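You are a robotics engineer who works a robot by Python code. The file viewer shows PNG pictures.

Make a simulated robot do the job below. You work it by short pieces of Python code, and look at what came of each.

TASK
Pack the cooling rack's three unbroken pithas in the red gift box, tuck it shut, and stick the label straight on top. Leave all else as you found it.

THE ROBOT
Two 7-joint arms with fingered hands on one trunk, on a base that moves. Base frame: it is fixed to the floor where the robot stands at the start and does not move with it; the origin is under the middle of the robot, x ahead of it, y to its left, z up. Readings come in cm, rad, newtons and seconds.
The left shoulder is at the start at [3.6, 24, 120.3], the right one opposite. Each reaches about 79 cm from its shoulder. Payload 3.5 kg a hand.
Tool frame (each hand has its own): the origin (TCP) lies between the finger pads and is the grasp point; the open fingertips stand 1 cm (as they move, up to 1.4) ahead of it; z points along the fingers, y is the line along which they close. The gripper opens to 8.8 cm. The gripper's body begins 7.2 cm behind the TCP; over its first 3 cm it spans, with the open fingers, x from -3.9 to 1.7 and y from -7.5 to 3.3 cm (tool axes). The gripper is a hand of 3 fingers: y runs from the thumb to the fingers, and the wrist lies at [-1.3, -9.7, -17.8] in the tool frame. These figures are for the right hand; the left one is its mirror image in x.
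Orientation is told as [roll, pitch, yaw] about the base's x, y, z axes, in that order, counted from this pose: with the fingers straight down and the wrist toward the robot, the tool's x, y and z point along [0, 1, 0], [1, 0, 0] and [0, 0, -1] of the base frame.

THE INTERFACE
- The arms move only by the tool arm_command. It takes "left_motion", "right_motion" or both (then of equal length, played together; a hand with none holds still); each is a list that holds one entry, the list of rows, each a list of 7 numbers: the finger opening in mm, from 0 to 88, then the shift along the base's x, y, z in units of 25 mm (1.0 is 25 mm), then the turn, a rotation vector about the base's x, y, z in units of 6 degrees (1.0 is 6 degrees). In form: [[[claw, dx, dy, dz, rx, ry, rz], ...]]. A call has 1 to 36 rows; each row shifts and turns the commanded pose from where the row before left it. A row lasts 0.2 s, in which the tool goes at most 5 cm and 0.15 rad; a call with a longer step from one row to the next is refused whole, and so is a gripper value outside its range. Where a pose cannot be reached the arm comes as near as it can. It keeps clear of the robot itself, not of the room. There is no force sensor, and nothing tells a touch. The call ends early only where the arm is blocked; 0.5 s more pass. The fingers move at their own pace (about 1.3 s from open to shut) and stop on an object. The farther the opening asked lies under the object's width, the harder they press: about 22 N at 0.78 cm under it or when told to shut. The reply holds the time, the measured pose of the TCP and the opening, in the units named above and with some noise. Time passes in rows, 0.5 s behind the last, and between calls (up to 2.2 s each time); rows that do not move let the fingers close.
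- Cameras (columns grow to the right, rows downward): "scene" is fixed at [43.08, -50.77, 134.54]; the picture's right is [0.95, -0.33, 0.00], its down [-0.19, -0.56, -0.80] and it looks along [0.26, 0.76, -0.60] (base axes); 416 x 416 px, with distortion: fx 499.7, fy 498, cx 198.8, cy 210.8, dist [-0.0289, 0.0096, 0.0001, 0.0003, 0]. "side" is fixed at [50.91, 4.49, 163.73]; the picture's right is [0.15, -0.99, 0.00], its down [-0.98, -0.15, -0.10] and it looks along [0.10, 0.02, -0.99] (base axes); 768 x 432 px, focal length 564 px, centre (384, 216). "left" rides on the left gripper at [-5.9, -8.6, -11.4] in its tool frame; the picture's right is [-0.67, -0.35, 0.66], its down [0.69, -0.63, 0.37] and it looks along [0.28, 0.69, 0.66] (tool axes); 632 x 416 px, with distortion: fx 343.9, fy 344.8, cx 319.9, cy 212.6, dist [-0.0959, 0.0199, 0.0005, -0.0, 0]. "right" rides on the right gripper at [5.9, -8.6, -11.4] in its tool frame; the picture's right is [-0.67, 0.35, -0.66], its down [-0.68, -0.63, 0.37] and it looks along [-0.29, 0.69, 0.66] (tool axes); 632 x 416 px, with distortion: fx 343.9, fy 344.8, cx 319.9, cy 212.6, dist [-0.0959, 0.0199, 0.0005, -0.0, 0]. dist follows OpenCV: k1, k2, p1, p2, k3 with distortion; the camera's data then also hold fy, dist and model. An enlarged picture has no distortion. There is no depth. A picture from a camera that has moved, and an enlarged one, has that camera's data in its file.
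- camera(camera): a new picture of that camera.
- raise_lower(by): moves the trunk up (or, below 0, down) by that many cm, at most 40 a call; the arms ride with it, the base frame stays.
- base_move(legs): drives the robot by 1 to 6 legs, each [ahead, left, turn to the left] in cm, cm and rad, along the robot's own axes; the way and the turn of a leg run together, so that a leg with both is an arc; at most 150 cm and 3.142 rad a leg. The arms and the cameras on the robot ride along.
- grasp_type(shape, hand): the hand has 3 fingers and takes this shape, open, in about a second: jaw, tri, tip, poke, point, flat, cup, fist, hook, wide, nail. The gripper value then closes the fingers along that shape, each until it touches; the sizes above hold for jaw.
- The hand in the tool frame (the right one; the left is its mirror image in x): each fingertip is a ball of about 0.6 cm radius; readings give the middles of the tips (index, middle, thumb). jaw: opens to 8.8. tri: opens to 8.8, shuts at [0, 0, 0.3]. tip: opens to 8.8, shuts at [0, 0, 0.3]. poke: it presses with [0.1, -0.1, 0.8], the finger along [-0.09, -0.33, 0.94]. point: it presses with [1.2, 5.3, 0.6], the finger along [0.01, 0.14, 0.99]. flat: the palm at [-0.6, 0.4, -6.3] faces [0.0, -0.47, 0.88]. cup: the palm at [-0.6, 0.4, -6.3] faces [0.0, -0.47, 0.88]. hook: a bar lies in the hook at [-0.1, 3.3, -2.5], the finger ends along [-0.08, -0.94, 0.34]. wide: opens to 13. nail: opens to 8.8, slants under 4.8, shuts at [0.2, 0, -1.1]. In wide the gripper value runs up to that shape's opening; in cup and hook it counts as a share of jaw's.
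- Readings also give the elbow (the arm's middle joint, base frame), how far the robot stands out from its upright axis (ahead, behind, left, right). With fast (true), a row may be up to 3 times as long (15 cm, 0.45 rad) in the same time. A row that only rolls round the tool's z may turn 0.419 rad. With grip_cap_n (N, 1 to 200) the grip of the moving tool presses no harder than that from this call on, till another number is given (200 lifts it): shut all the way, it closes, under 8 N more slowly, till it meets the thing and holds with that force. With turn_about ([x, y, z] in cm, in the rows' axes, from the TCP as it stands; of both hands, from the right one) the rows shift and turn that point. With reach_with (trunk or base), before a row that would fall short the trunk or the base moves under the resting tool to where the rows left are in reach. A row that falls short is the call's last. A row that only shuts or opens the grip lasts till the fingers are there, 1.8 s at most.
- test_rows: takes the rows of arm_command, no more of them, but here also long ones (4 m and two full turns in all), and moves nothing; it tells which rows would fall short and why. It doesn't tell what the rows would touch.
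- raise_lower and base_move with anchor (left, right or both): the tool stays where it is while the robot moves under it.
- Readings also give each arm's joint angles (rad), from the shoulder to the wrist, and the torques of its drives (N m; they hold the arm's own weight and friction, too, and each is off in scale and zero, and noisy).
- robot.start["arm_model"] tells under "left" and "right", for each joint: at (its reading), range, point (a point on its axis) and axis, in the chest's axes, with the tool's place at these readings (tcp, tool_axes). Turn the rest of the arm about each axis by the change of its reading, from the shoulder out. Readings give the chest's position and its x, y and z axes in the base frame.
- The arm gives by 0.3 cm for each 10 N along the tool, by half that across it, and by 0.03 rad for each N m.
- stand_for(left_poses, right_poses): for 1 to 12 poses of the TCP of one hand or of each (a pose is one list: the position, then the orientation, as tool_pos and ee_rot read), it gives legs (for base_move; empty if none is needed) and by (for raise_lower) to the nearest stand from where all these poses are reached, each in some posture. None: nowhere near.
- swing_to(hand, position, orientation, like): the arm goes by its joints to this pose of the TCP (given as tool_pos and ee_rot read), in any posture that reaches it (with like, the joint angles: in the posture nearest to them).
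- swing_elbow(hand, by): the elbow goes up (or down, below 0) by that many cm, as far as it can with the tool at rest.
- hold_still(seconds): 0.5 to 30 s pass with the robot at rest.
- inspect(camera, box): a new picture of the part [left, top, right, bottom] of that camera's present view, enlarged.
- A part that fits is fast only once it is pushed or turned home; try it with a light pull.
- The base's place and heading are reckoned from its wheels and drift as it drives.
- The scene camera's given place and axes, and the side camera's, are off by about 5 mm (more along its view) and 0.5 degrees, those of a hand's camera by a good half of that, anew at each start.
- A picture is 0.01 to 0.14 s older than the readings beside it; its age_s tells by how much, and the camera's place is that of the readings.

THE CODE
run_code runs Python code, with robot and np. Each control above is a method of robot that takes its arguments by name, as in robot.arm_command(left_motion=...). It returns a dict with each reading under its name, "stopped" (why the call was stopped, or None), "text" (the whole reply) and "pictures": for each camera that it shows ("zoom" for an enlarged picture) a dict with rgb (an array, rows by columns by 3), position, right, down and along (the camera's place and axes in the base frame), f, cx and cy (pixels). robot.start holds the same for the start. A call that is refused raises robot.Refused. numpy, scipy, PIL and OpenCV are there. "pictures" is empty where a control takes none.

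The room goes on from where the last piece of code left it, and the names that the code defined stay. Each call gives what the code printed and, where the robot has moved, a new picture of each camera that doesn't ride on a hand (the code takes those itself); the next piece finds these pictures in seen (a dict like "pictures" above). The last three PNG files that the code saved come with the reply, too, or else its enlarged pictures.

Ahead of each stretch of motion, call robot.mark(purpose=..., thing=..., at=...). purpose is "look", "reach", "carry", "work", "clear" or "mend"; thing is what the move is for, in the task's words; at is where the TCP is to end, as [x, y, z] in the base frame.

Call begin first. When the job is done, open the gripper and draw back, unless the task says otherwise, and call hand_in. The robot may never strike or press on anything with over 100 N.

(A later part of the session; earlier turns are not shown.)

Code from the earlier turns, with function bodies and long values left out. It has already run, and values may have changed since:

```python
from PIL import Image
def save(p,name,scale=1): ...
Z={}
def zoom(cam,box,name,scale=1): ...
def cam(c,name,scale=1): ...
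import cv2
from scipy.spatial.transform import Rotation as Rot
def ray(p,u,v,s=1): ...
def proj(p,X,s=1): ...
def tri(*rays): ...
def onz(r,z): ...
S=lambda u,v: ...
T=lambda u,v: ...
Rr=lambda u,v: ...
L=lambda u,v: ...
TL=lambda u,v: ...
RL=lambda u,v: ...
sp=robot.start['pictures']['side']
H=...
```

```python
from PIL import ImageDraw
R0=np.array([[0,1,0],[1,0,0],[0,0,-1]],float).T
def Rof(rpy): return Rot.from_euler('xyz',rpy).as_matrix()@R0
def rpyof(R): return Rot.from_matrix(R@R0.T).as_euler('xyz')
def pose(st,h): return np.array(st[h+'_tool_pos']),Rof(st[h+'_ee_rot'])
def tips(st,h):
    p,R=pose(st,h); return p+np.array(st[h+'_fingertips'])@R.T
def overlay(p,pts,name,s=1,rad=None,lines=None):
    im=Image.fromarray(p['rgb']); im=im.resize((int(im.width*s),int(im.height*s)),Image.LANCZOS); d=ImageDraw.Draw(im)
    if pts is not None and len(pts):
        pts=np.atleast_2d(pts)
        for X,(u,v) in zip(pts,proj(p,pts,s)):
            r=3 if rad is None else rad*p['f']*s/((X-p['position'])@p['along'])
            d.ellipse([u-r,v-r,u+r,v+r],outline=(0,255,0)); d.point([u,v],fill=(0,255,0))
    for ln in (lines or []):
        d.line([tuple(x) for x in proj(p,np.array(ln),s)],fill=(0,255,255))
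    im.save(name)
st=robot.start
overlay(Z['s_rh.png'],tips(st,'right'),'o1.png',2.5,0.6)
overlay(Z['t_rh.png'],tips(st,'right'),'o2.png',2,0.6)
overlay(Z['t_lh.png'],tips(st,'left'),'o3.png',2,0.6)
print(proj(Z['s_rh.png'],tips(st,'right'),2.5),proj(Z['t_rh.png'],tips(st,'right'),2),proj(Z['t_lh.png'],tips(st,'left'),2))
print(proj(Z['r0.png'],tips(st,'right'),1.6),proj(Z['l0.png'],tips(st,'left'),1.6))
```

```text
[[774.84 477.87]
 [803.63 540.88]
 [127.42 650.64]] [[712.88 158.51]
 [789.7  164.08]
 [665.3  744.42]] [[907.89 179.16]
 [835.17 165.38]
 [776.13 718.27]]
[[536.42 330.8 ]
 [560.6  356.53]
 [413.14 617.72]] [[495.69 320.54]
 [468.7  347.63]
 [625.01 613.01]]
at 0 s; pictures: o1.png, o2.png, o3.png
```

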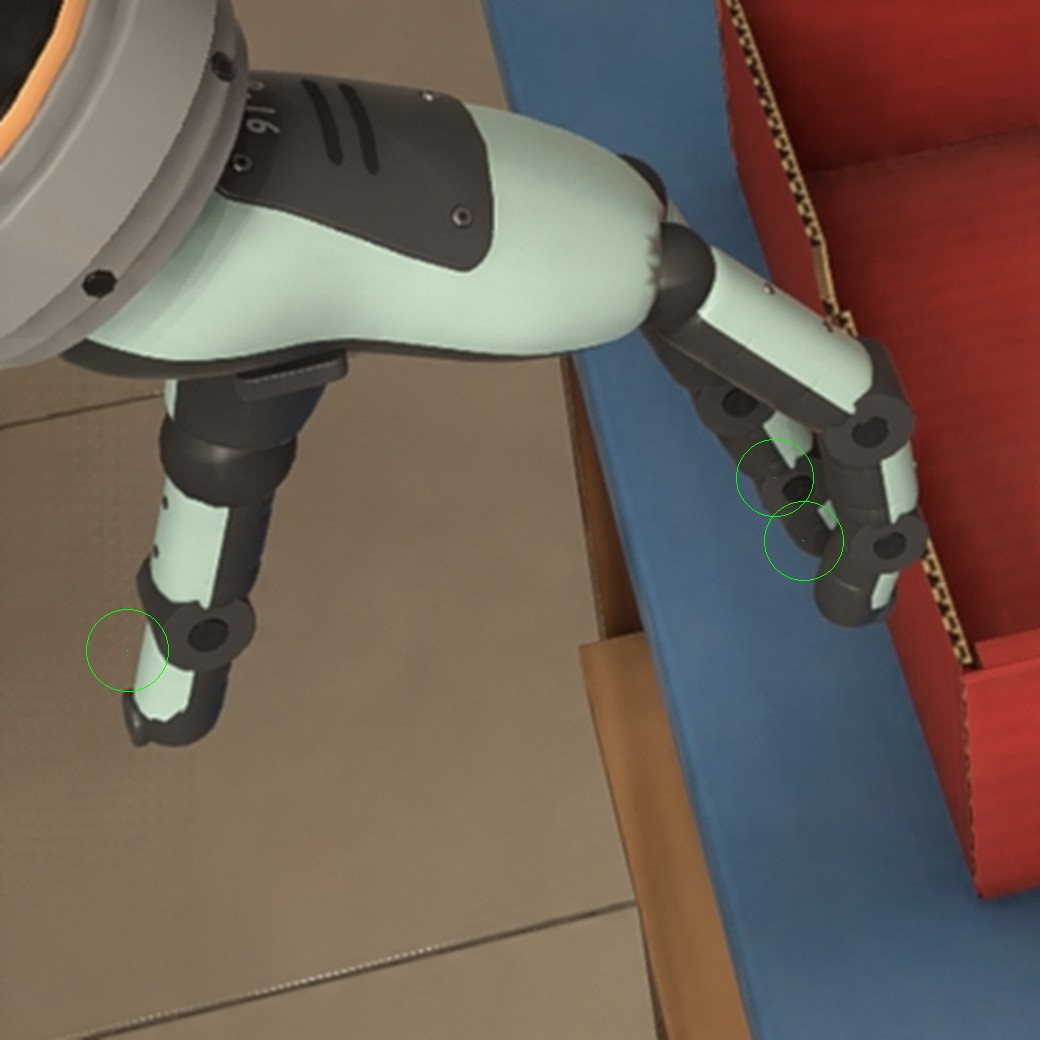

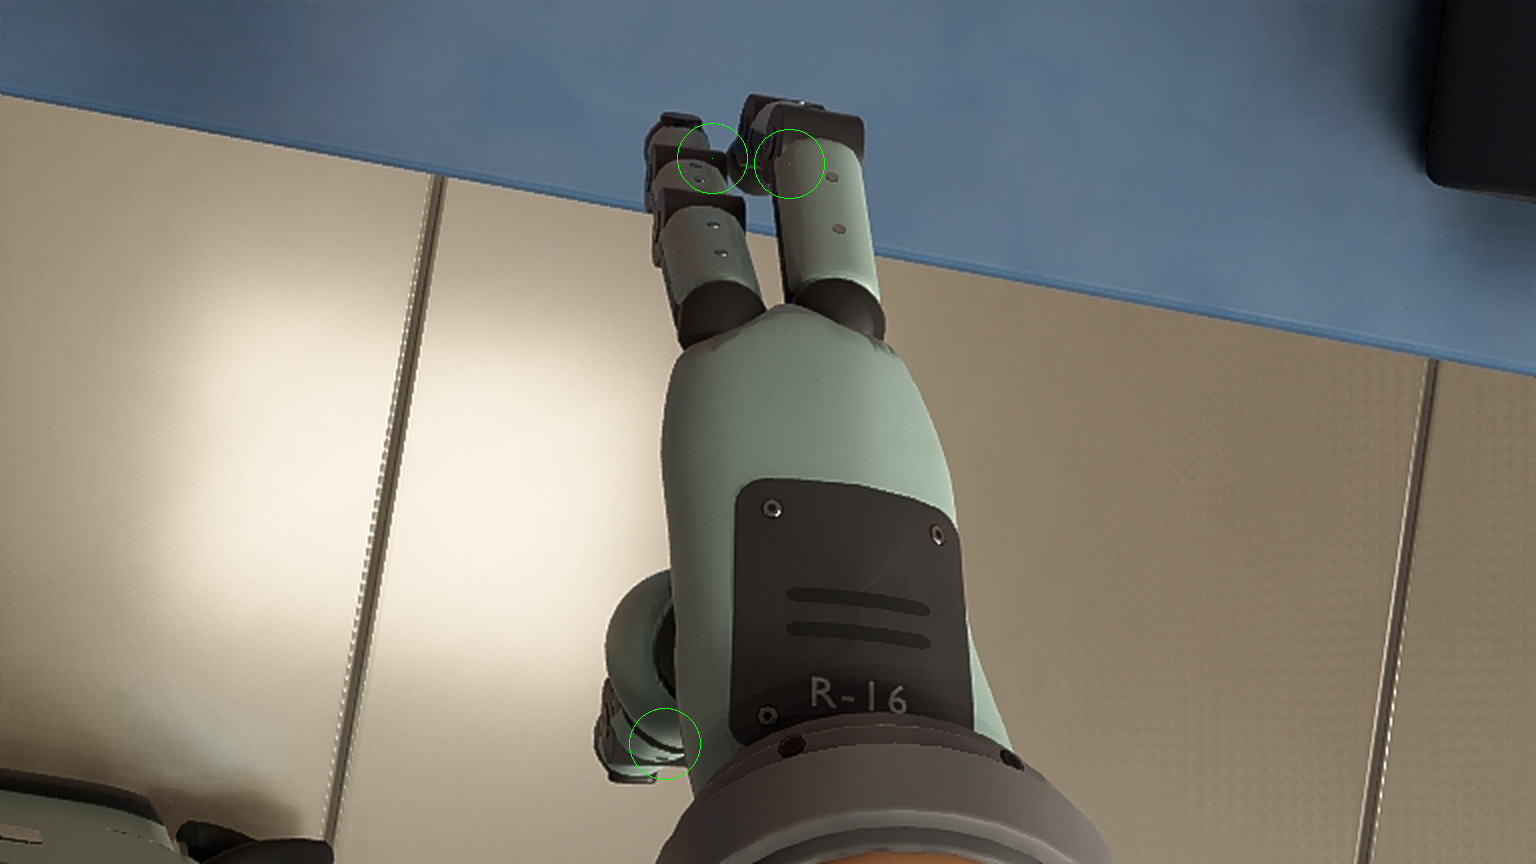

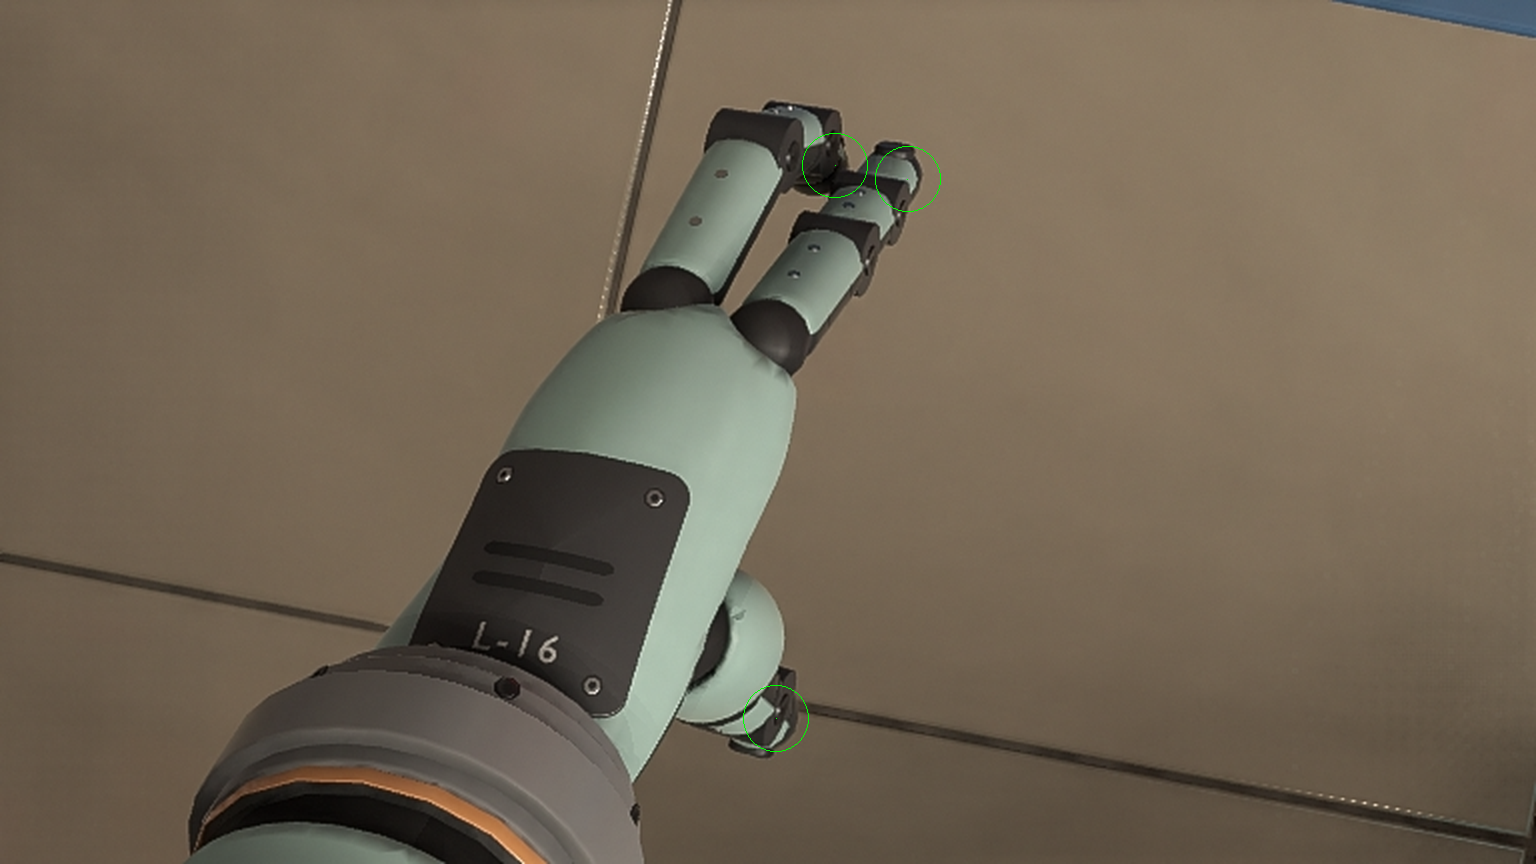

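```python
from scipy.optimize import least_squares
CAMS=['scene','side','left','right']
OFF={c:np.zeros(6) for c in CAMS}
def which(name):
    p=Z[name]
    return p['cam']
for n in Z:
    Z[n]['cam']={'s':'scene','t':'side','l':'left','r':'right'}[n[0]]
def zoom(cam_,box,name,scale=1):
    r=robot.inspect(camera=cam_,box=box); p=r['pictures']['zoom']; p['cam']=cam_; p['s']=scale; save(p,name,scale); Z[name]=p; return p
def cam(c,name,scale=1):
    r=robot.camera(camera=c); p=r['pictures'][c]; p['cam']=c; p['s']=scale; save(p,name,scale); Z[name]=p; return p
for n,s in {'s_box.png':2,'t_box.png':1.6,'t_label.png':1.6,'l0.png':1.6,'r0.png':1.6,'s_card2.png':2,'r_card.png':1.5,'t_card.png':1.5,'r_label.png':1.5,'t_rh.png':2,'t_lh.png':2,'s_rh.png':2.5}.items(): Z[n]['s']=s
Z['t0']=dict(robot.start['pictures']['side'],cam='side',s=1); Z['s0']=dict(robot.start['pictures']['scene'],cam='scene',s=1)
def corr(p,off=None):
    o=(off or OFF)[p['cam']]
    M=np.array([p['right'],p['down'],p['along']]).T
    M2=M@Rot.from_rotvec(o[3:]).as_matrix()
    q=dict(p); q['position']=np.array(p['position'])+M@o[:3]; q['right'],q['down'],q['along']=M2.T
    return q
def RAY(n,u,v): return ray(corr(Z[n]),u,v,Z[n]['s'])
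def PROJ(n,X): return proj(corr(Z[n]),X,Z[n]['s'])
def OV(n,pts,name,rad=None,lines=None): overlay(corr(Z[n]),pts,name,Z[n]['s'],rad,lines)
OBS={}; KNOWN=[]
def ob(pt,*a):
    for n,u,v in a: OBS.setdefault(pt,[]).append((n,u,v))
tr,tl=tips(st,'right'),tips(st,'left')
KNOWN+= [('s_rh.png',855,588,tr[1]),('s_rh.png',178,703,tr[2]),('t_rh.png',679,152,tr[0]),('t_rh.png',761,160,tr[1]),('t_rh.png',633,742,tr[2]),
 ('t_lh.png',890,178,tl[0]),('t_lh.png',815,163,tl[1]),('t_lh.png',760,718,tl[2]),
 ('r0.png',531,319,tr[0]),('r0.png',556,349,tr[1]),('r0.png',400,610,tr[2]),('l0.png',505,320,tl[0]),('l0.png',478,347,tl[1]),('l0.png',638,610,tl[2])]
ob('FLT',('s_box.png',161,401),('t_box.png',263,549),('l0.png',612,141))
ob('FRT',('s_box.png',265,692),('t_box.png',811,652),('r0.png',327,282),('s_rh.png',965,672))
ob('BRT',('s_box.png',580,617),('t_box.png',869,295),('r0.png',461,163))
ob('BLT',('s_box.png',414,353),('t_box.png',333,199),('l0.png',510,58))
ob('FRB',('s_box.png',268,786),('r0.png',281,329),('s_rh.png',980,898))
ob('lidL',('s_box.png',427,137),('t_box.png',313,96))
ob('lidR',('s_box.png',592,350),('t_box.png',897,200))
ob('wingR',('s_box.png',643,472),('t_box.png',1033,243),('r0.png',642,97),('r_card.png',333,232))
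ob('wingL',('s_box.png',394,133),('t_box.png',176,91))
ob('flapL',('s_box.png',443,52),('t_box.png',333,52))
ob('inBL',('s_box.png',413,443),('t_box.png',367,240))
ob('tabC',('s_box.png',38,303),('t0',147,239))
ob('labFL',('t_label.png',567,178),('r_label.png',510,190))
ob('labFR',('t_label.png',847,227),('r_label.png',657,350))
ob('bar',('t_label.png',479,502),('r_label.png',416,480))
ob('cardlab1',('t_card.png',472,185),('s_box.png',-1,-1)); OBS.pop('cardlab1')
ob('c1',('t_card.png',704,221),('r_card.png',269,407),('s0',391,313))
ob('c2',('t_card.png',601,475),('r_card.png',166,499),('s0',362,340))
ob('c3',('t_card.png',382,440),('r_card.png',108,431),('s0',347,319))
ob('c4',('t_card.png',472,185),('r_card.png',213,337),('s0',372,291))
LEVEL=[['FLT','FRT','BRT','BLT'],['labFL','labFR'],['lidL','lidR']]
P={}
def BA(verbose=True):
    names=list(OBS)
    x0=np.concatenate([np.concatenate([OFF[c] for c in CAMS])]+[tri(*[RAY(*o) for o in OBS[n]])[0] for n in names])
    raw={}
    def cr(n,u,v):
        if (n,u,v) not in raw:
            p=Z[n]; o,d=ray(p,u,v,p['s']); M=np.array([p['right'],p['down'],p['along']]).T
            raw[(n,u,v)]=(o,M,M.T@d,p['cam'])
        return raw[(n,u,v)]
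    def res(x,detail=False):
        off={c:x[6*i:6*i+6] for i,c in enumerate(CAMS)}; RR={c:Rot.from_rotvec(off[c][3:]).as_matrix() for c in CAMS}
        pts={n:x[24+3*i:27+3*i] for i,n in enumerate(names)}; r=[]; D=[]
        def e(n,u,v,X):
            o,M,d,c=cr(n,u,v); y=RR[c].T@(M.T@(X-o)-off[c][:3]); return (y[:2]-d[:2]/d[2]*y[2])*d[2]
        for n in names:
            for o in OBS[n]:
                q=e(*o,pts[n]); r+=list(q/(0.08 if Z[o[0]]['cam'] in('scene','side') else 0.12)); D.append((n,o[0],q))
        for n,u,v,X in KNOWN:
            q=e(n,u,v,X); r+=list(q/0.15); D.append(('known',n,q))
        for g in LEVEL:
            z=np.array([pts[n][2] for n in g]); r+=list((z-z.mean())/0.08)
        for c in CAMS:
            k=1 if c in('scene','side') else 0.55
            r+=list(off[c][:3]/(k*np.array([0.5,0.5,0.8])))+list(off[c][3:]/(k*0.0087))
        return D if detail else np.array(r)
    s=least_squares(res,x0,loss='soft_l1')
    for i,c in enumerate(CAMS): OFF[c]=s.x[6*i:6*i+6]
    for i,n in enumerate(names): P[n]=s.x[24+3*i:27+3*i]
    if verbose:
        for c in CAMS: print(c,OFF[c][:3],np.degrees(OFF[c][3:]))
        for n in names: print(n,P[n])
        for d in res(s.x,True):
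            if np.linalg.norm(d[2])>0.17: print('  res',d)
BA()
```

```text
scene [-0.39  0.09 -0.02] [ 0.73 -0.36  0.24]
side [ 0.15  0.07 -0.32] [0.06 0.22 0.03]
left [-0.27  0.03 -0.12] [ 0.08 -0.11 -0.02]
right [0.24 0.21 0.01] [-0.01 -0.13 -0.05]
FLT [54.64 18.58 82.55]
FRT [53.92 -4.61 82.6 ]
BRT [69.29 -4.96 82.56]
BLT [69.85 18.22 82.52]
FRB [53.93 -4.6  76.25]
lidL [69.9  17.01 97.29]
lidR [69.34 -3.77 97.32]
wingR [69.21 -9.15 94.79]
wingL [70.04 22.43 94.88]
flapL [ 70.    15.59 102.64]
inBL [69.61 17.41 76.39]
tabC [50.7  41.44 75.92]
labFL [ 60.28 -32.09  83.45]
labFR [ 60.11 -39.69  83.44]
bar [ 51.35 -30.82  83.12]
c1 [ 81.85 -15.13  83.91]
c2 [ 78.56 -14.9   79.33]
c3 [ 78.6  -10.94  79.4 ]
c4 [ 81.65 -11.04  84.24]
  res ('BRT', 's_box.png', array([-0.15,  0.12]))
  res ('c1', 'r_card.png', array([-0.14,  0.29]))
  res ('known', 'r0.png', array([-0.01,  0.19]))
at 0 s; pictures: none, as the robot has not moved
```

```python
zoom('side',[595,40,755,130],'t_p_far.png',2)
zoom('side',[585,130,745,220],'t_p_near.png',2)
zoom('right',[425,285,475,335],'r_p.png',1.5)
```

```text
at 0 s; pictures: t_p_far.png, t_p_near.png, r_p.png
```

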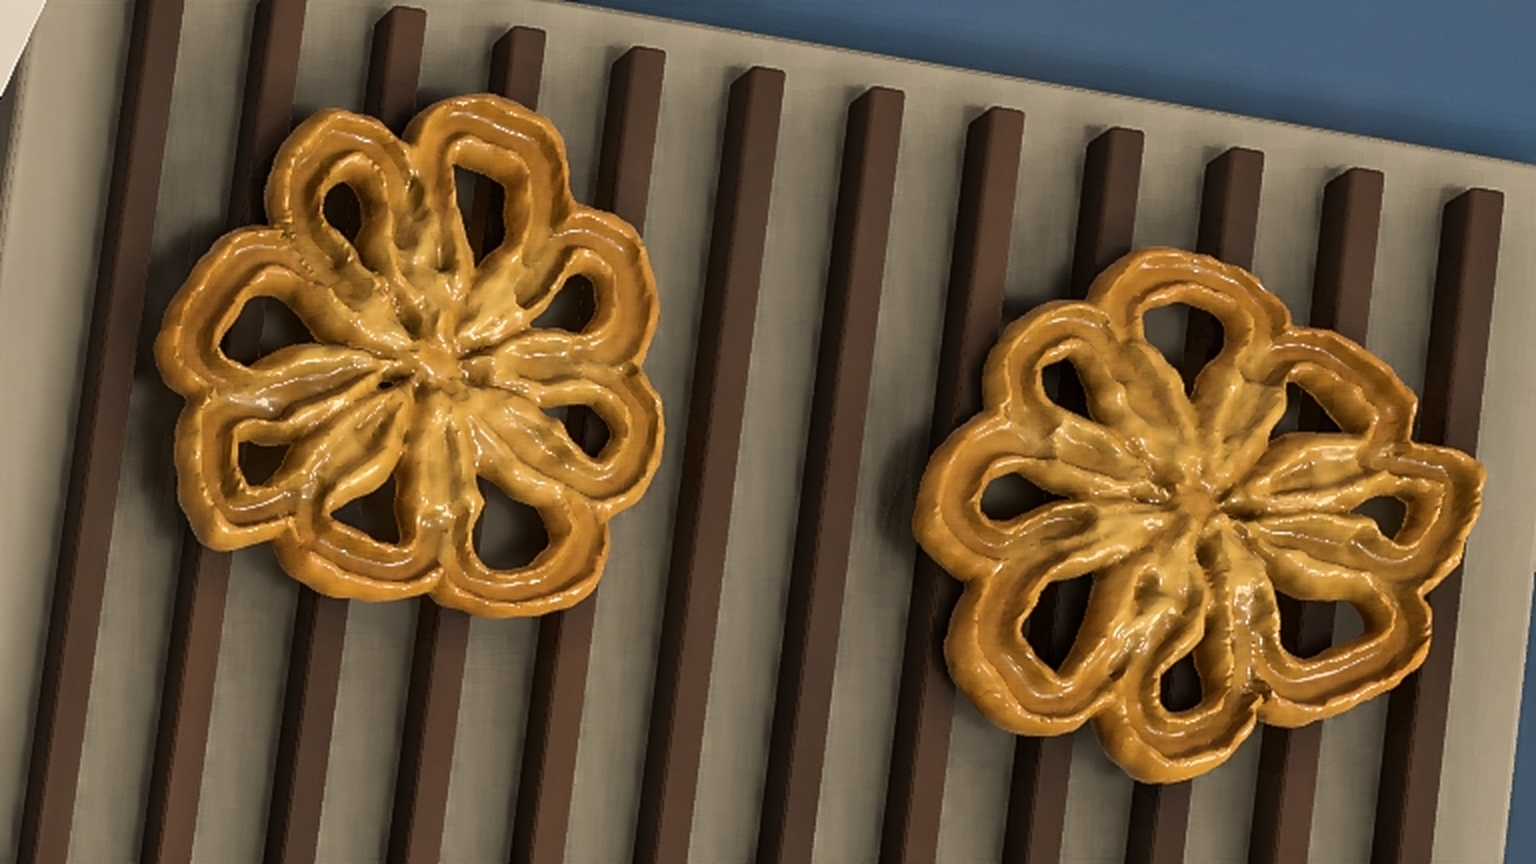

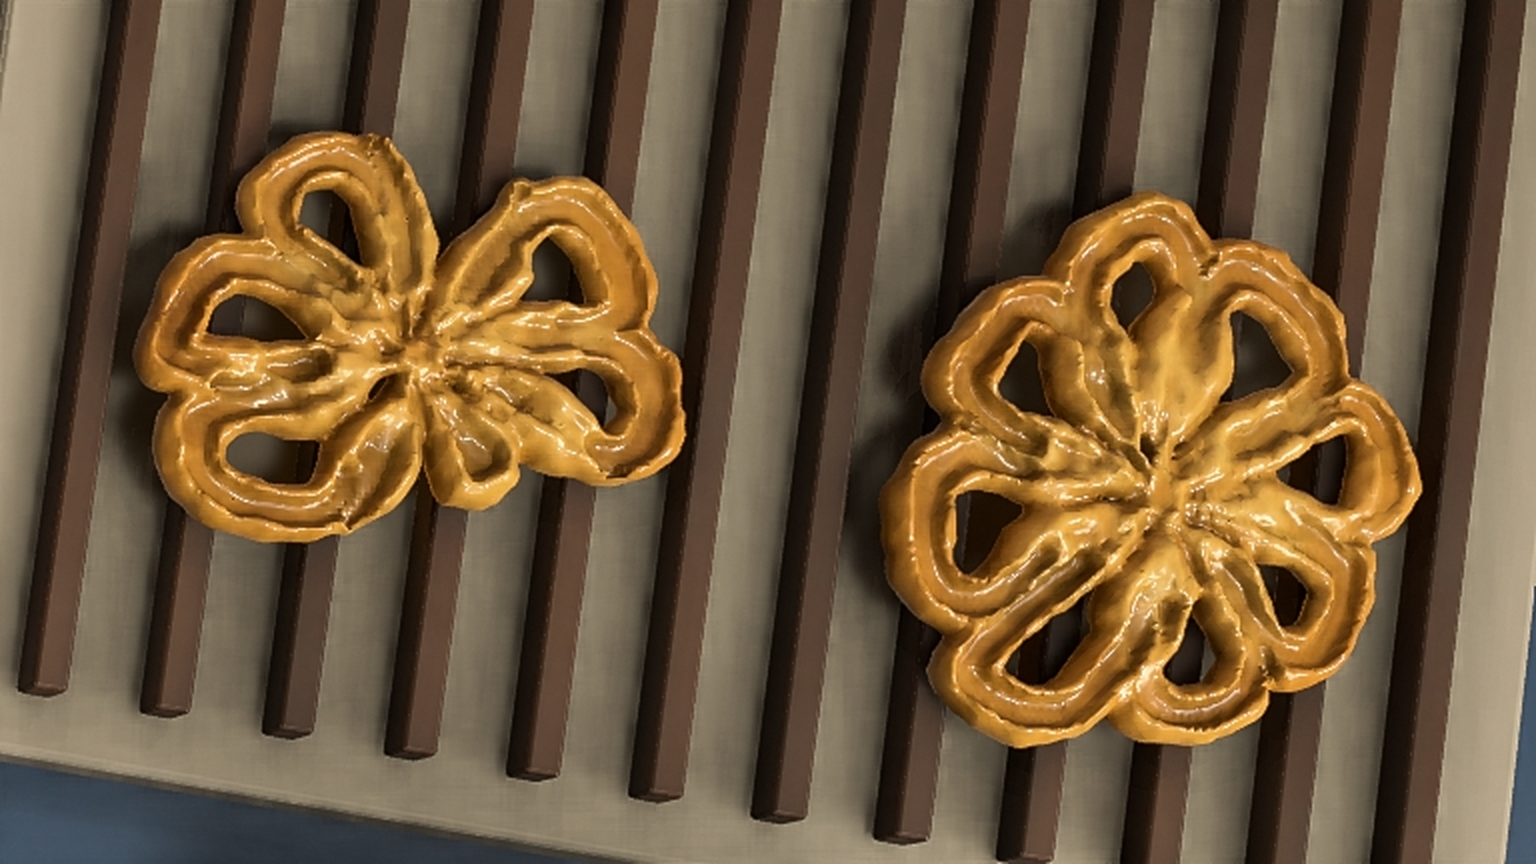

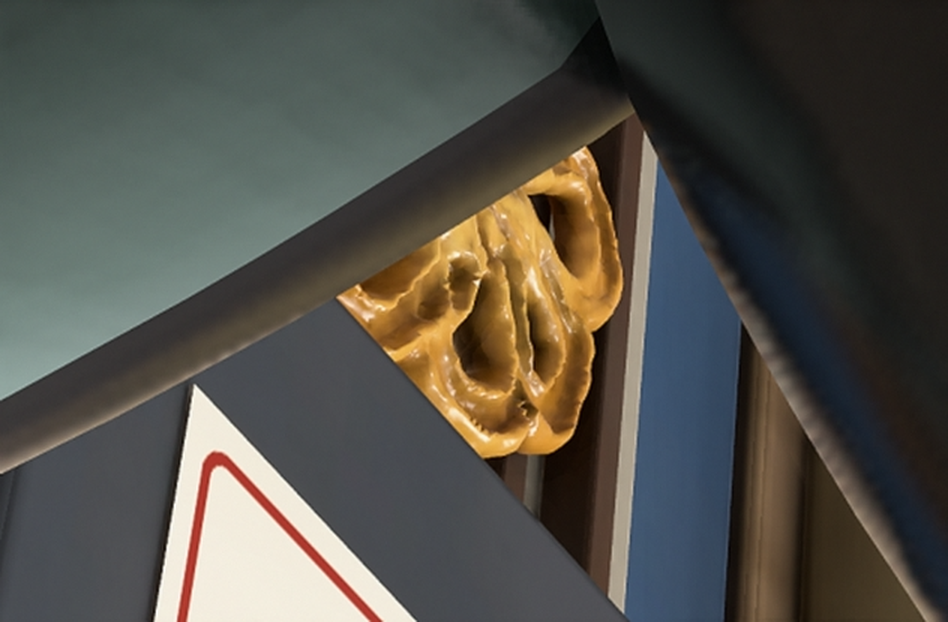

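```python
print(tri(RAY('r_p.png',527,405),RAY('t_p_near.png',1268,665)))
print(tri(RAY('r_p.png',468,270),RAY('t_p_near.png',1183,597)))
print(tri(RAY('r_p.png',590,330),RAY('t_p_near.png',1375,542)))
def pitha_outlines(n,z):
    p=Z[n]; rgb=p['rgb'].astype(float); hsv=cv2.cvtColor(p['rgb'],cv2.COLOR_RGB2HSV)
    m=((hsv[...,1]>140)&(hsv[...,2]>95)&(hsv[...,0]>10)&(hsv[...,0]<28)).astype(np.uint8)
    m=cv2.morphologyEx(m,cv2.MORPH_CLOSE,np.ones((5,5),np.uint8))
    cs,_=cv2.findContours(m,cv2.RETR_EXTERNAL,cv2.CHAIN_APPROX_NONE); q=corr(p); out=[]
    for c in cs:
        if cv2.contourArea(c)>3000: out.append(np.array([onz(ray(q,u,v),z) for u,v in c[::2,0]]))
    return out
PO=pitha_outlines('t_p_far.png',78.6)+pitha_outlines('t_p_near.png',78.6)
for o in PO:
    c=(o.max(0)+o.min(0))/2
    print(c,[round(float(np.ptp(o[:,:2]@[np.cos(a),np.sin(a)])),1) for a in np.radians(range(0,180,15))])
# card corners / other
for uv in [(556,134),(618,0),(293,92)]: print(onz(RAY('t0',*uv),76.1))
for uv in [(576,205),(741,235),(758,58),(606,33)]: print('rack',onz(RAY('t0',*uv),77))
print('card top right',tri(RAY('r0.png',831,62),RAY('r_card.png',743,139)))
for nm,pos in [('FL',[87,-31,78.3,0,0,0]),('FR',[86.5,-44,78.3,0,0,0]),('NR',[72.7,-42.6,78.3,0,0,0])]:
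    r=robot.stand_for(right_poses=[pos,[62,7,77,0,0,0]]); print(nm,r['text'] if r else r)
```

```text
(array([ 70.09, -44.87,  78.31]), [0.08, 0.08])
(array([ 70.99, -43.34,  78.37]), [0.03, 0.03])
(array([ 72.42, -46.49,  78.09]), [0.04, 0.04])
[ 86.66 -43.54  78.6 ] [9.0, 8.9, 8.4, 8.3, 8.5, 8.5, 9.1, 9.4, 9.5, 9.2, 8.9, 8.8]
[ 87.62 -30.63  78.6 ] [8.8, 8.8, 9.1, 9.0, 8.4, 8.2, 8.3, 8.3, 8.8, 9.0, 9.3, 9.0]
[ 72.8  -42.61  78.6 ] [9.3, 9.0, 8.5, 8.0, 8.0, 8.0, 8.4, 8.6, 8.6, 9.1, 9.4, 9.4]
[ 73.03 -30.67  78.6 ] [6.9, 6.6, 7.1, 7.7, 8.2, 8.6, 8.7, 8.6, 8.7, 8.7, 8.4, 7.7]
[ 77.15 -19.69  76.1 ]
[100.94 -27.    76.1 ]
[77.49 22.88 76.1 ]
rack [ 66.15 -23.89  77.  ]
rack [ 65.42 -49.75  77.  ]
rack [ 94.22 -49.96  77.  ]
rack [ 94.6  -25.38  77.  ]
card top right (array([ 36.9 ,  -5.03, 105.04]), [0.0, 0.0])
FL legs: [[22.5, 0.0, 0.0]]
by: -20.0
FR legs: [[22.5, 0.0, 0.0]]
by: -20.0
NR legs: [[15.0, 0.0, 0.0]]
by: -10.0
at 0 s; pictures: scene, side
```

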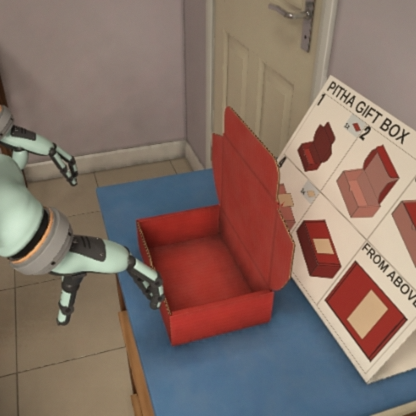

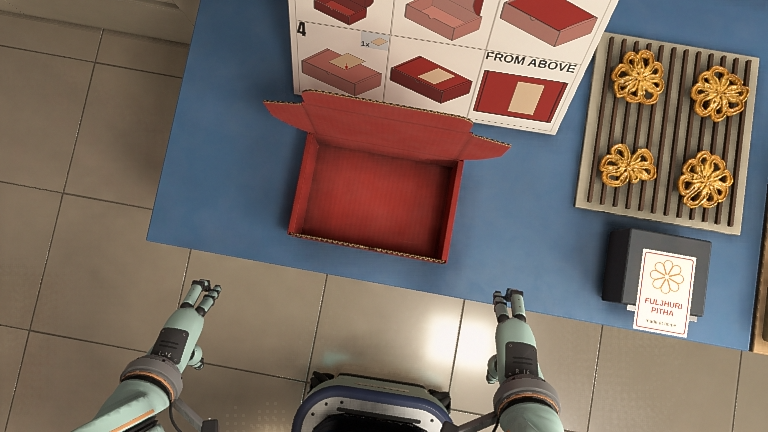

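```python
zoom('side',[260,330,500,432],'t_base.png',1.5)
zoom('scene',[0,100,200,416],'s_left.png',2)
for z in (0,20,30,40): print(z,onz(RAY('t0',380,378),z))
NOTCH={'NR':('t_p_near.png',[(1045,278),(1212,245),(1350,380),(1378,542),(1268,690),(1108,712),(945,632),(945,422)]),
'FL':('t_p_far.png',[(405,138),(572,208),(645,365),(610,520),(432,590),(278,540),(187,398),(272,225)]),
'FR':('t_p_far.png',[(1090,298),(1290,325),(1415,440),(1425,595),(1258,712),(1097,715),(970,580),(990,410)])}
for k,(n,uv) in NOTCH.items():
    X=np.array([onz(RAY(n,*a),78.2) for a in uv]); print(k,X.mean(0))
    for i in range(4):
        d=X[i]-X[i+4]; print('   ',(X[i]+X[i+4])/2,round(np.linalg.norm(d),2),round(np.degrees(np.arctan2(d[1],d[0])),1))
for poses in ([[87.7,-31,78,0,0,0.2]],[[86.8,-43.6,78,0,0,-0.3]],[[87.7,-31,78,0,0,0.2],[86.8,-43.6,78,0,0,-0.3],[62,11,77,0,0,0.2],[62,2,77,0,0,0],[62,7,92,0,0,0]]):
    print(robot.stand_for(right_poses=poses)['text'])
```

```text
0 [21.98  0.39  0.  ]
20 [25.5   0.87 20.  ]
30 [27.26  1.11 30.  ]
40 [29.02  1.35 40.  ]
NR [ 72.76 -42.82  78.2 ]
    [ 72.82 -42.81  78.2 ] 7.43 34.3
    [ 72.93 -42.87  78.2 ] 7.9 -6.8
    [ 72.44 -42.72  78.2 ] 7.91 -50.0
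    [ 72.86 -42.89  78.2 ] 7.13 -97.1
FL [ 87.35 -30.99  78.2 ]
    [ 87.49 -30.86  78.2 ] 7.64 9.4
    [ 87.33 -31.    78.2 ] 7.58 -33.4
    [ 87.18 -30.86  78.2 ] 7.56 -76.9
    [ 87.4  -31.24  78.2 ] 7.28 -124.4
FR [ 86.99 -43.64  78.2 ]
    [ 87.03 -43.34  78.2 ] 7.34 27.2
    [ 86.83 -43.69  78.2 ] 7.47 -19.7
    [ 86.98 -43.66  78.2 ] 7.81 -63.6
    [ 87.14 -43.88  78.2 ] 7.6 -105.3
legs: [[22.5, 0.0, 0.0]]
by: -20.0
legs: [[22.5, 0.0, 0.0]]
by: -20.0
legs: [[22.5, -7.5, 0.0]]
by: -20.0
at 0 s; pictures: scene, side, t_base.png, s_left.png
```

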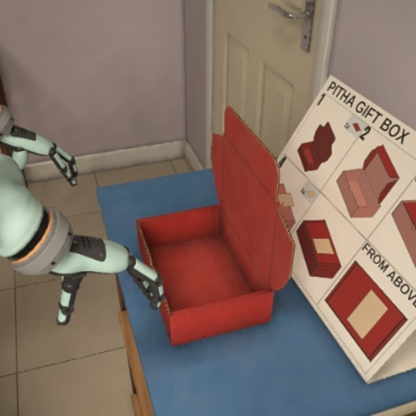

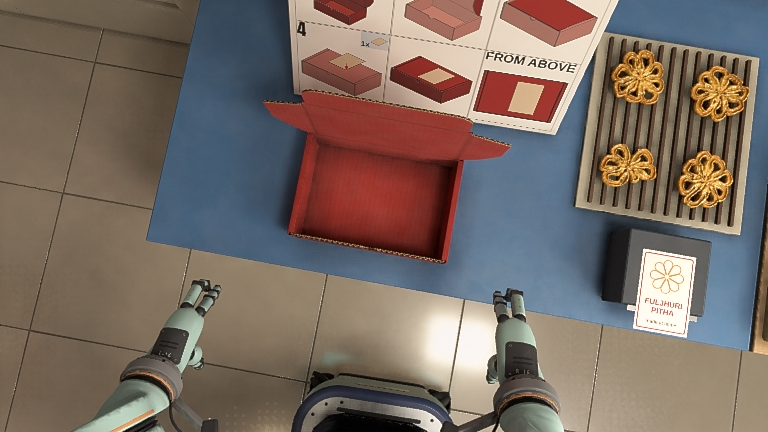

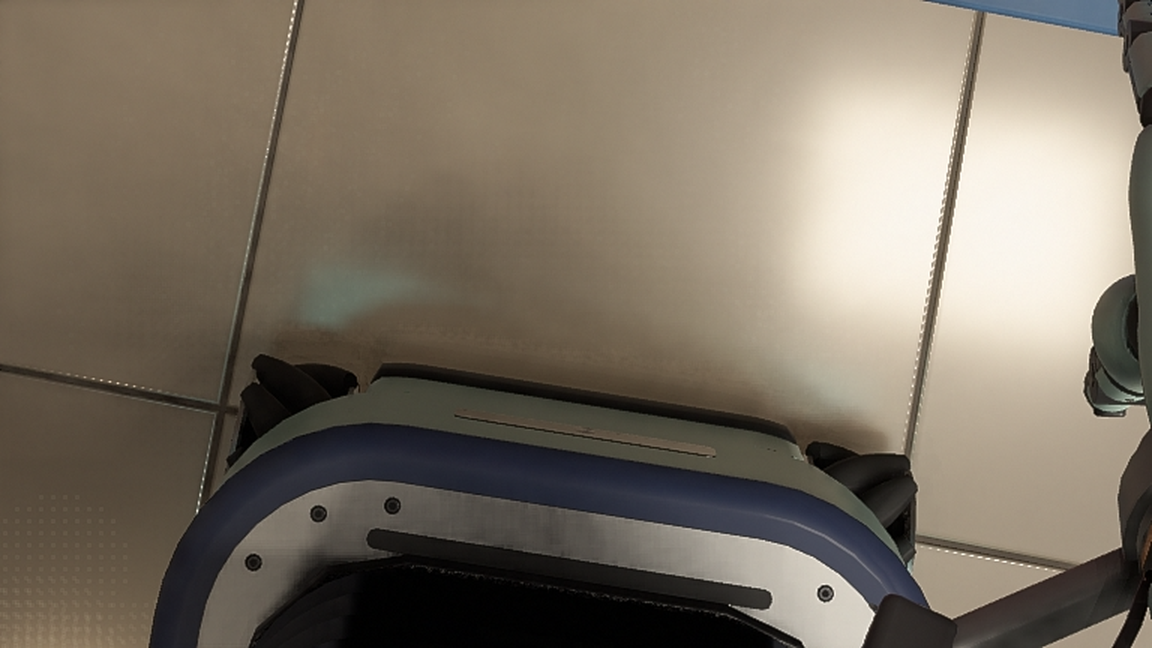

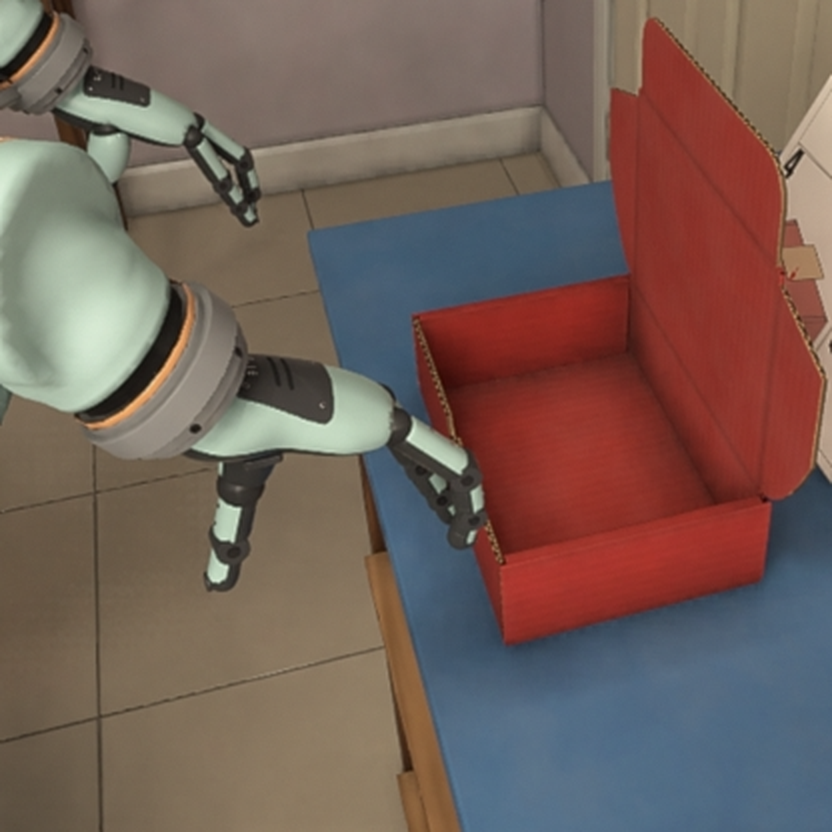

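```python
AM=robot.start['arm_model']
def fk(h,q):
    m=AM[h]; Rm=np.eye(3); t=np.zeros(3); pts=[];axs=[]
    for i in range(7):
        a=np.array(m['axis'][i]); a=a/np.linalg.norm(a); p=np.array(m['point'][i])
        pts.append(Rm@p+t); axs.append(Rm@a)
        Ri=Rot.from_rotvec(a*(q[i]-m['at'][i])).as_matrix()
        t=t+Rm@(p-Ri@p); Rm=Rm@Ri
    return Rm@np.array(m['tcp'])+t, Rm@np.array(m['tool_axes']).T, np.array(pts),np.array(axs)
def ik(h,p,R,chest,q0,it=80):
    cp,cR=chest; p=cR.T@(np.array(p)-cp); R=cR.T@R; q=np.array(q0,float); rg=np.array(AM[h]['range'])
    for k in range(it):
        x,Rx,pts,axs=fk(h,q); e=np.r_[p-x,20*Rot.from_matrix(R@Rx.T).as_rotvec()]
        if np.linalg.norm(e)<0.02: break
        J=np.vstack([np.cross(axs,x-pts).T,20*axs.T])
        dq=J.T@np.linalg.solve(J@J.T+2*np.eye(6),e); dq*=min(1,0.3/np.abs(dq).max())
        q=np.clip(q+dq,rg[:,0]+0.03,rg[:,1]-0.03)
    x,Rx,pts,axs=fk(h,q)
    return q,np.linalg.norm(e),pts@cR.T+cp
def chest(st): return np.array(st['chest position']),np.array(st['chest axes']).T
c0=chest(st)
print(c0[0]+c0[1]@fk('right',st['right_joint angles'])[0])
for dx,dy,dz in [(22.5,0,-10),(22.5,0,-15),(22.5,0,-20),(20,0,-15),(22.5,-5,-15)]:
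    ch=(c0[0]+[dx,dy,dz],c0[1]); print(dx,dy,dz)
    for p,y in [([87.4,-31,78],.16),([87,-43.6,78],-.34),([72.8,-42.8,78],-.12),([62.5,11,77],.2),([62.5,2.5,77],0),([62,7,90],.2)]:
        q,e,pts=ik('right',p,Rof([0,0,y]),ch,st['right_joint angles']); print('   ',p,q,round(e,2),pts[3])
```

```text
[ 45.2  -10.86  93.76]
22.5 0 -10
    [87.4, -31, 78] [ 0.81  0.38  0.1   1.04  0.82 -1.38  0.19] 0.01 [ 49.61 -31.96  91.95]
    [87, -43.6, 78] [ 0.82  0.48  0.2   0.92  0.56 -1.31  0.52] 0.01 [ 49.56 -34.99  93.49]
    [72.8, -42.8, 78] [ 0.36  0.4   0.38  1.68  0.89 -1.7   0.42] 0.01 [ 37.42 -35.92  84.77]
    [62.5, 11, 77] [ 0.42 -0.29 -0.71  1.64  0.2  -1.85  1.18] 0.0 [ 36.29 -12.75  84.09]
    [62.5, 2.5, 77] [ 0.27 -0.22 -0.63  1.86  0.16 -1.95  1.21] 0.02 [ 33.06 -15.42  82.17]
    [62, 7, 90] [ 0.57 -0.37 -0.56  1.94  0.57 -2.48  1.34] 0.02 [ 39.3  -10.24  86.63]
22.5 0 -15
    [87.4, -31, 78] [ 0.85  0.37  0.17  1.14  0.84 -1.57  0.25] 0.01 [ 50.51 -31.52  87.86]
    [87, -43.6, 78] [ 0.86  0.48  0.27  1.03  0.59 -1.49  0.55] 0.0 [ 50.27 -34.81  89.31]
    [72.8, -42.8, 78] [ 0.45  0.35  0.48  1.75  0.94 -1.95  0.47] 0.0 [ 40.22 -34.49  80.47]
    [62.5, 11, 77] [ 0.45 -0.37 -0.65  1.71  0.25 -2.02  1.17] 0.0 [ 36.63 -10.57  80.26]
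    [62.5, 2.5, 77] [ 0.31 -0.31 -0.58  1.94  0.2  -2.13  1.19] 0.0 [ 33.88 -12.8   78.32]
    [62, 7, 90] [ 0.73 -0.37 -0.49  1.95  0.9  -2.83  1.64] 1.12 [42.53 -9.59 83.95]
22.5 0 -20
    [87.4, -31, 78] [ 0.92  0.35  0.24  1.2   0.86 -1.75  0.31] 0.0 [ 51.84 -30.79  84.36]
    [87, -43.6, 78] [ 0.92  0.48  0.33  1.09  0.61 -1.65  0.58] 0.0 [ 51.45 -34.47  85.79]
    [72.8, -42.8, 78] [ 0.59  0.31  0.58  1.8   1.   -2.21  0.53] 0.0 [ 43.8  -32.77  76.99]
    [62.5, 11, 77] [ 0.59 -0.37 -0.63  1.77  0.45 -2.27  1.33] 0.02 [ 39.56 -10.02  76.89]
    [62.5, 2.5, 77] [ 0.41 -0.37 -0.54  1.99  0.33 -2.37  1.28] 0.02 [ 36.02 -10.91  74.86]
    [62, 7, 90] [ 0.81 -0.37 -0.29  1.96  0.72 -2.83  1.44] 10.12 [44.28 -9.57 80.28]
20 0 -15
    [87.4, -31, 78] [ 0.95  0.39  0.14  0.95  0.81 -1.45  0.19] 0.0 [ 49.92 -31.21  90.43]
    [87, -43.6, 78] [ 0.97  0.5   0.22  0.81  0.56 -1.36  0.51] 0.0 [ 49.8  -34.54  92.26]
    [72.8, -42.8, 78] [ 0.51  0.38  0.45  1.65  0.9  -1.88  0.45] 0.0 [ 39.4  -34.81  81.57]
    [62.5, 11, 77] [ 0.53 -0.36 -0.59  1.64  0.28 -1.98  1.15] 0.0 [ 36.14 -10.72  81.04]
    [62.5, 2.5, 77] [ 0.39 -0.3  -0.52  1.86  0.23 -2.09  1.18] 0.0 [ 33.44 -12.88  78.92]
    [62, 7, 90] [ 0.79 -0.37 -0.43  1.87  0.83 -2.71  1.53] 0.02 [41.24 -9.36 84.99]
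22.5 -5 -15
    [87.4, -31, 78] [ 0.86  0.3   0.1   1.19  0.78 -1.59  0.36] 0.0 [ 50.61 -34.37  87.23]
    [87, -43.6, 78] [ 0.84  0.4   0.22  1.14  0.56 -1.57  0.67] 0.01 [ 50.1  -37.62  87.85]
    [72.8, -42.8, 78] [ 0.45  0.27  0.4   1.85  0.88 -2.    0.57] 0.0 [ 40.12 -36.94  79.5 ]
    [62.5, 11, 77] [ 0.63 -0.37 -0.73  1.52  0.35 -2.02  1.38] 0.02 [ 40.21 -14.63  82.47]
    [62.5, 2.5, 77] [ 0.39 -0.37 -0.64  1.78  0.17 -2.11  1.31] 0.02 [ 35.27 -15.79  79.66]
    [62, 7, 90] [ 0.87 -0.37 -0.57  1.78  0.96 -2.77  1.8 ] 0.04 [ 44.76 -13.61  86.38]
at 0 s; pictures: none, as the robot has not moved
```

```python
from scipy.spatial.transform import Slerp
from scipy.interpolate import PchipInterpolator
ST=dict(robot.start); GR={'left':88,'right':88}
def upd(r):
    global ST
    ST=dict(ST); ST.update({k:v for k,v in r.items() if k not in('pictures',)})
    return r
def show(hs=('left','right')):
    for h in hs: print(h,ST[h+'_tool_pos'],ST[h+'_ee_rot'],'w',ST[h+'_width'],'q',np.array(ST[h+'_joint angles']),'elb',ST[h+'_elbow'],'tips',ST[h+'_fingertips'])
    print('t',ST['t'],'stopped',ST['stopped'],'chest',ST['chest position'],ST['chest axes'][0],'base',ST['robot x, y, heading'])
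def torows(seq,start):
    rows=[]; p,R=start
    for p2,R2,g in seq:
        rows.append([float(g)]+[float(x) for x in (np.array(p2)-p)/2.5]+[float(x) for x in Rot.from_matrix(R2@R.T).as_rotvec()/np.radians(6)]); p,R=np.array(p2,float),R2
    return rows
def path(h,wps,start=None,g0=None):
    """wps: (pos,R,grip,nrows) ; smooth through the waypoints"""
    p,R=start or pose(ST,h); g=GR[h] if g0 is None else g0
    ts=[0];ps=[p];Rs=[R];gs=[g]
    for w in wps:
        ts.append(ts[-1]+w[3]); ps.append(ps[-1] if w[0] is None else np.array(w[0],float)); Rs.append(Rs[-1] if w[1] is None else w[1]); gs.append(gs[-1] if w[2] is None else w[2])
    ts=np.array(ts,float); tt=np.arange(1,int(ts[-1])+1)
    P_=PchipInterpolator(np.r_[-1,ts,ts[-1]+1],np.array([ps[0]]+ps+[ps[-1]]))(tt) if len(wps)>1 else np.array([ps[0]+(ps[1]-ps[0])*(0.5*s+0.5*(3*s*s-2*s**3)) for s in tt/ts[-1]])
    R_=Slerp(ts,Rot.from_matrix(np.array(Rs)))(tt).as_matrix(); G_=np.interp(tt,ts,gs)
    return list(zip(P_,R_,G_))
def mk(left=None,right=None,starts=None):
    kw={}; n=max(len(s) for s in (left,right) if s)
    for h,s in(('left',left),('right',right)):
        if s: s=s+[s[-1]]*(n-len(s)); kw[h+'_motion']=[torows(s,(starts or {}).get(h) or pose(ST,h))]
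    return kw
def test(left=None,right=None):
    kw=mk(left,right)
    for k,v in kw.items():
        a=np.array(v[0]); print(k,len(a),'max step',round(np.linalg.norm(a[:,1:4],axis=1).max()*2.5,2),'max turn',round(np.linalg.norm(a[:,4:],axis=1).max()*np.radians(6),3))
    print(robot.test_rows(**kw)['text'])
def go(left=None,right=None,starts=None,**k):
    r=upd(robot.arm_command(**mk(left,right,starts),**k))
    for h,s in(('left',left),('right',right)):
        if s: GR[h]=s[-1][2]; print(h,'err',np.array(ST[h+'_tool_pos'])-s[-1][0],np.degrees(Rot.from_matrix(Rof(ST[h+'_ee_rot'])@s[-1][1].T).as_rotvec()))
    show([h for h,s in(('left',left),('right',right)) if s])
    if r['stopped'] or 'short' in r['text']: print(r['text'])
    return r
robot.mark(purpose='reach',thing='near right pitha',at=[72.8,-42.8,78])
upd(robot.grasp_type(shape='wide',hand='right')); GR['right']=130; show(['right'])
sr=path('right',[([49.5,-42,91],Rof([0,0,-0.1]),102,10)]); sl=path('left',[([38,36,92],None,88,10)])
test(sl,sr); go(sl,sr)
r=upd(robot.base_move(legs=[[22.5,0,0]])); print(r['text'])
```

```text
right [45.52, -10.85, 93.46] [-0.001, 0.003, -0.003] w 12.72 q [ 0.39 -0.15 -0.2   2.08  0.5  -2.19  0.95] elb [14.43, -17.92, 92.47] tips [[0.49, 6.9, -1.04], [-0.88, 7.05, -1.01], [-0.03, -7.03, -1.24]]
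t 0.9 stopped None chest [-0.4, 0.0, 120.56] [0.9965, -0.0001, -0.0833] base [-0.13, -0.03, -0.001]
left_motion 10 max step 1.32 max turn 0.0
right_motion 10 max step 3.91 max turn 0.01
every row is in reach
left fingertips at the last pose, as now bent (base frame): [[42.8, 35.5, 91.9], [42.9, 36.9, 91.8], [32.9, 36.0, 92.0]]
right fingertips at the last pose, as now bent (base frame): [[56.2, -42.1, 92.2], [56.2, -43.5, 92.2], [42.4, -41.2, 92.4]]
left err [-0.14  0.03  0.31] [ 0.11 -0.   -0.  ]
right err [-0.1  -0.17  0.33] [-0.12 -0.05  0.23]
left [37.86, 36.03, 92.31] [-0.001, 0.001, -0.002] w 8.78 q [ 0.01  0.52  0.29  2.28  1.21 -1.95  0.77] elb [4.21, 39.44, 94.6] tips [[-0.51, 4.94, 0.28], [0.87, 4.98, 0.27], [0.01, -5.04, 0.12]]
right [49.4, -42.17, 91.33] [-0.002, -0.001, -0.096] w 10.18 q [ 0.31  0.56  0.27  1.78  1.06 -1.76  0.6 ] elb [13.55, -39.78, 96.79] tips [[0.54, 5.61, -0.13], [-0.93, 5.7, -0.02], [0.0, -5.71, -0.25]]
t 4.2 stopped None chest [-0.35, -0.05, 120.48] [0.9966, 0.0, -0.0829] base [-0.13, -0.03, -0.001]
t: 6.5
left_tool_pos: [60.96, 35.61, 92.22]
left_ee_rot: [0.003, 0.0, -0.005]
left_width: 8.78
left_shape: jaw
left_fingertips: [[-0.51, 4.94, 0.28], [0.87, 4.98, 0.27], [0.01, -5.04, 0.12]]
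left_joint angles: [0.003, 0.515, 0.288, 2.283, 1.208, -1.948, 0.77]
left_joint torques: [4.08, 5.75, 3.25, 3.7, -0.03, 0.43, -0.1]
left_elbow: [27.25, 39.53, 94.31]
right_tool_pos: [71.95, -42.57, 91.26]
right_ee_rot: [-0.005, -0.003, -0.1]
right_width: 10.28
right_shape: wide
right_fingertips: [[0.54, 5.61, -0.13], [-0.93, 5.7, -0.02], [0.0, -5.71, -0.25]]
right_joint angles: [0.311, 0.565, 0.269, 1.787, 1.059, -1.763, 0.604]
right_joint torques: [7.24, 7.83, 3.02, 4.62, 0.09, 0.33, 0.09]
right_elbow: [36.05, -40.25, 96.4]
trunk travel left (down, up): [-28.1, 17.4]
robot x, y, heading: [22.79, -0.03, -0.009]
stands out: [56.3, 24.7, 46.3, 48.0]
chest position: [22.43, -0.11, 120.51]
chest axes: [[0.9965, -0.005, -0.0833], [0.005, 1.0, 0.0001], [0.0833, -0.0006, 0.9965]]
at 6 s; pictures: scene, side
```

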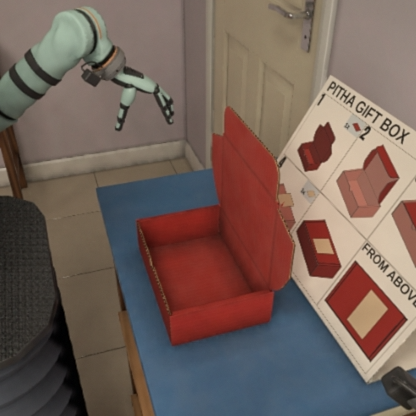

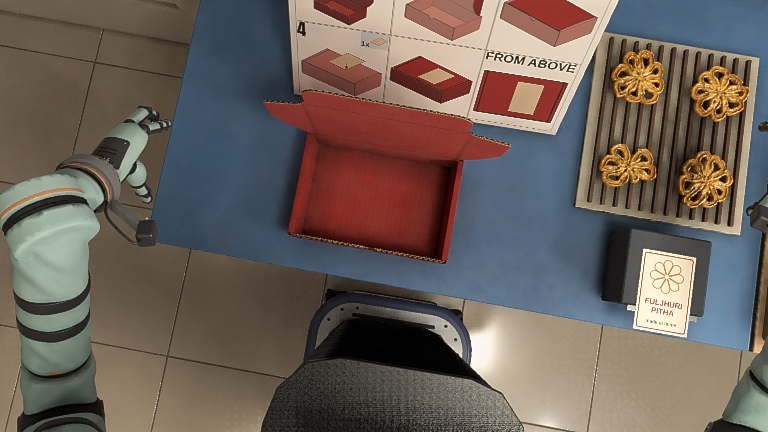

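```python
cam('right','r1.png',2)
zoom('right',[120,250,300,400],'r1_nr.png',1.8)
zoom('right',[150,60,400,260],'r1_far.png',1.8)
ST1=dict(ST)
```

```text
at 6 s; pictures: r1.png, r1_nr.png, r1_far.png
```

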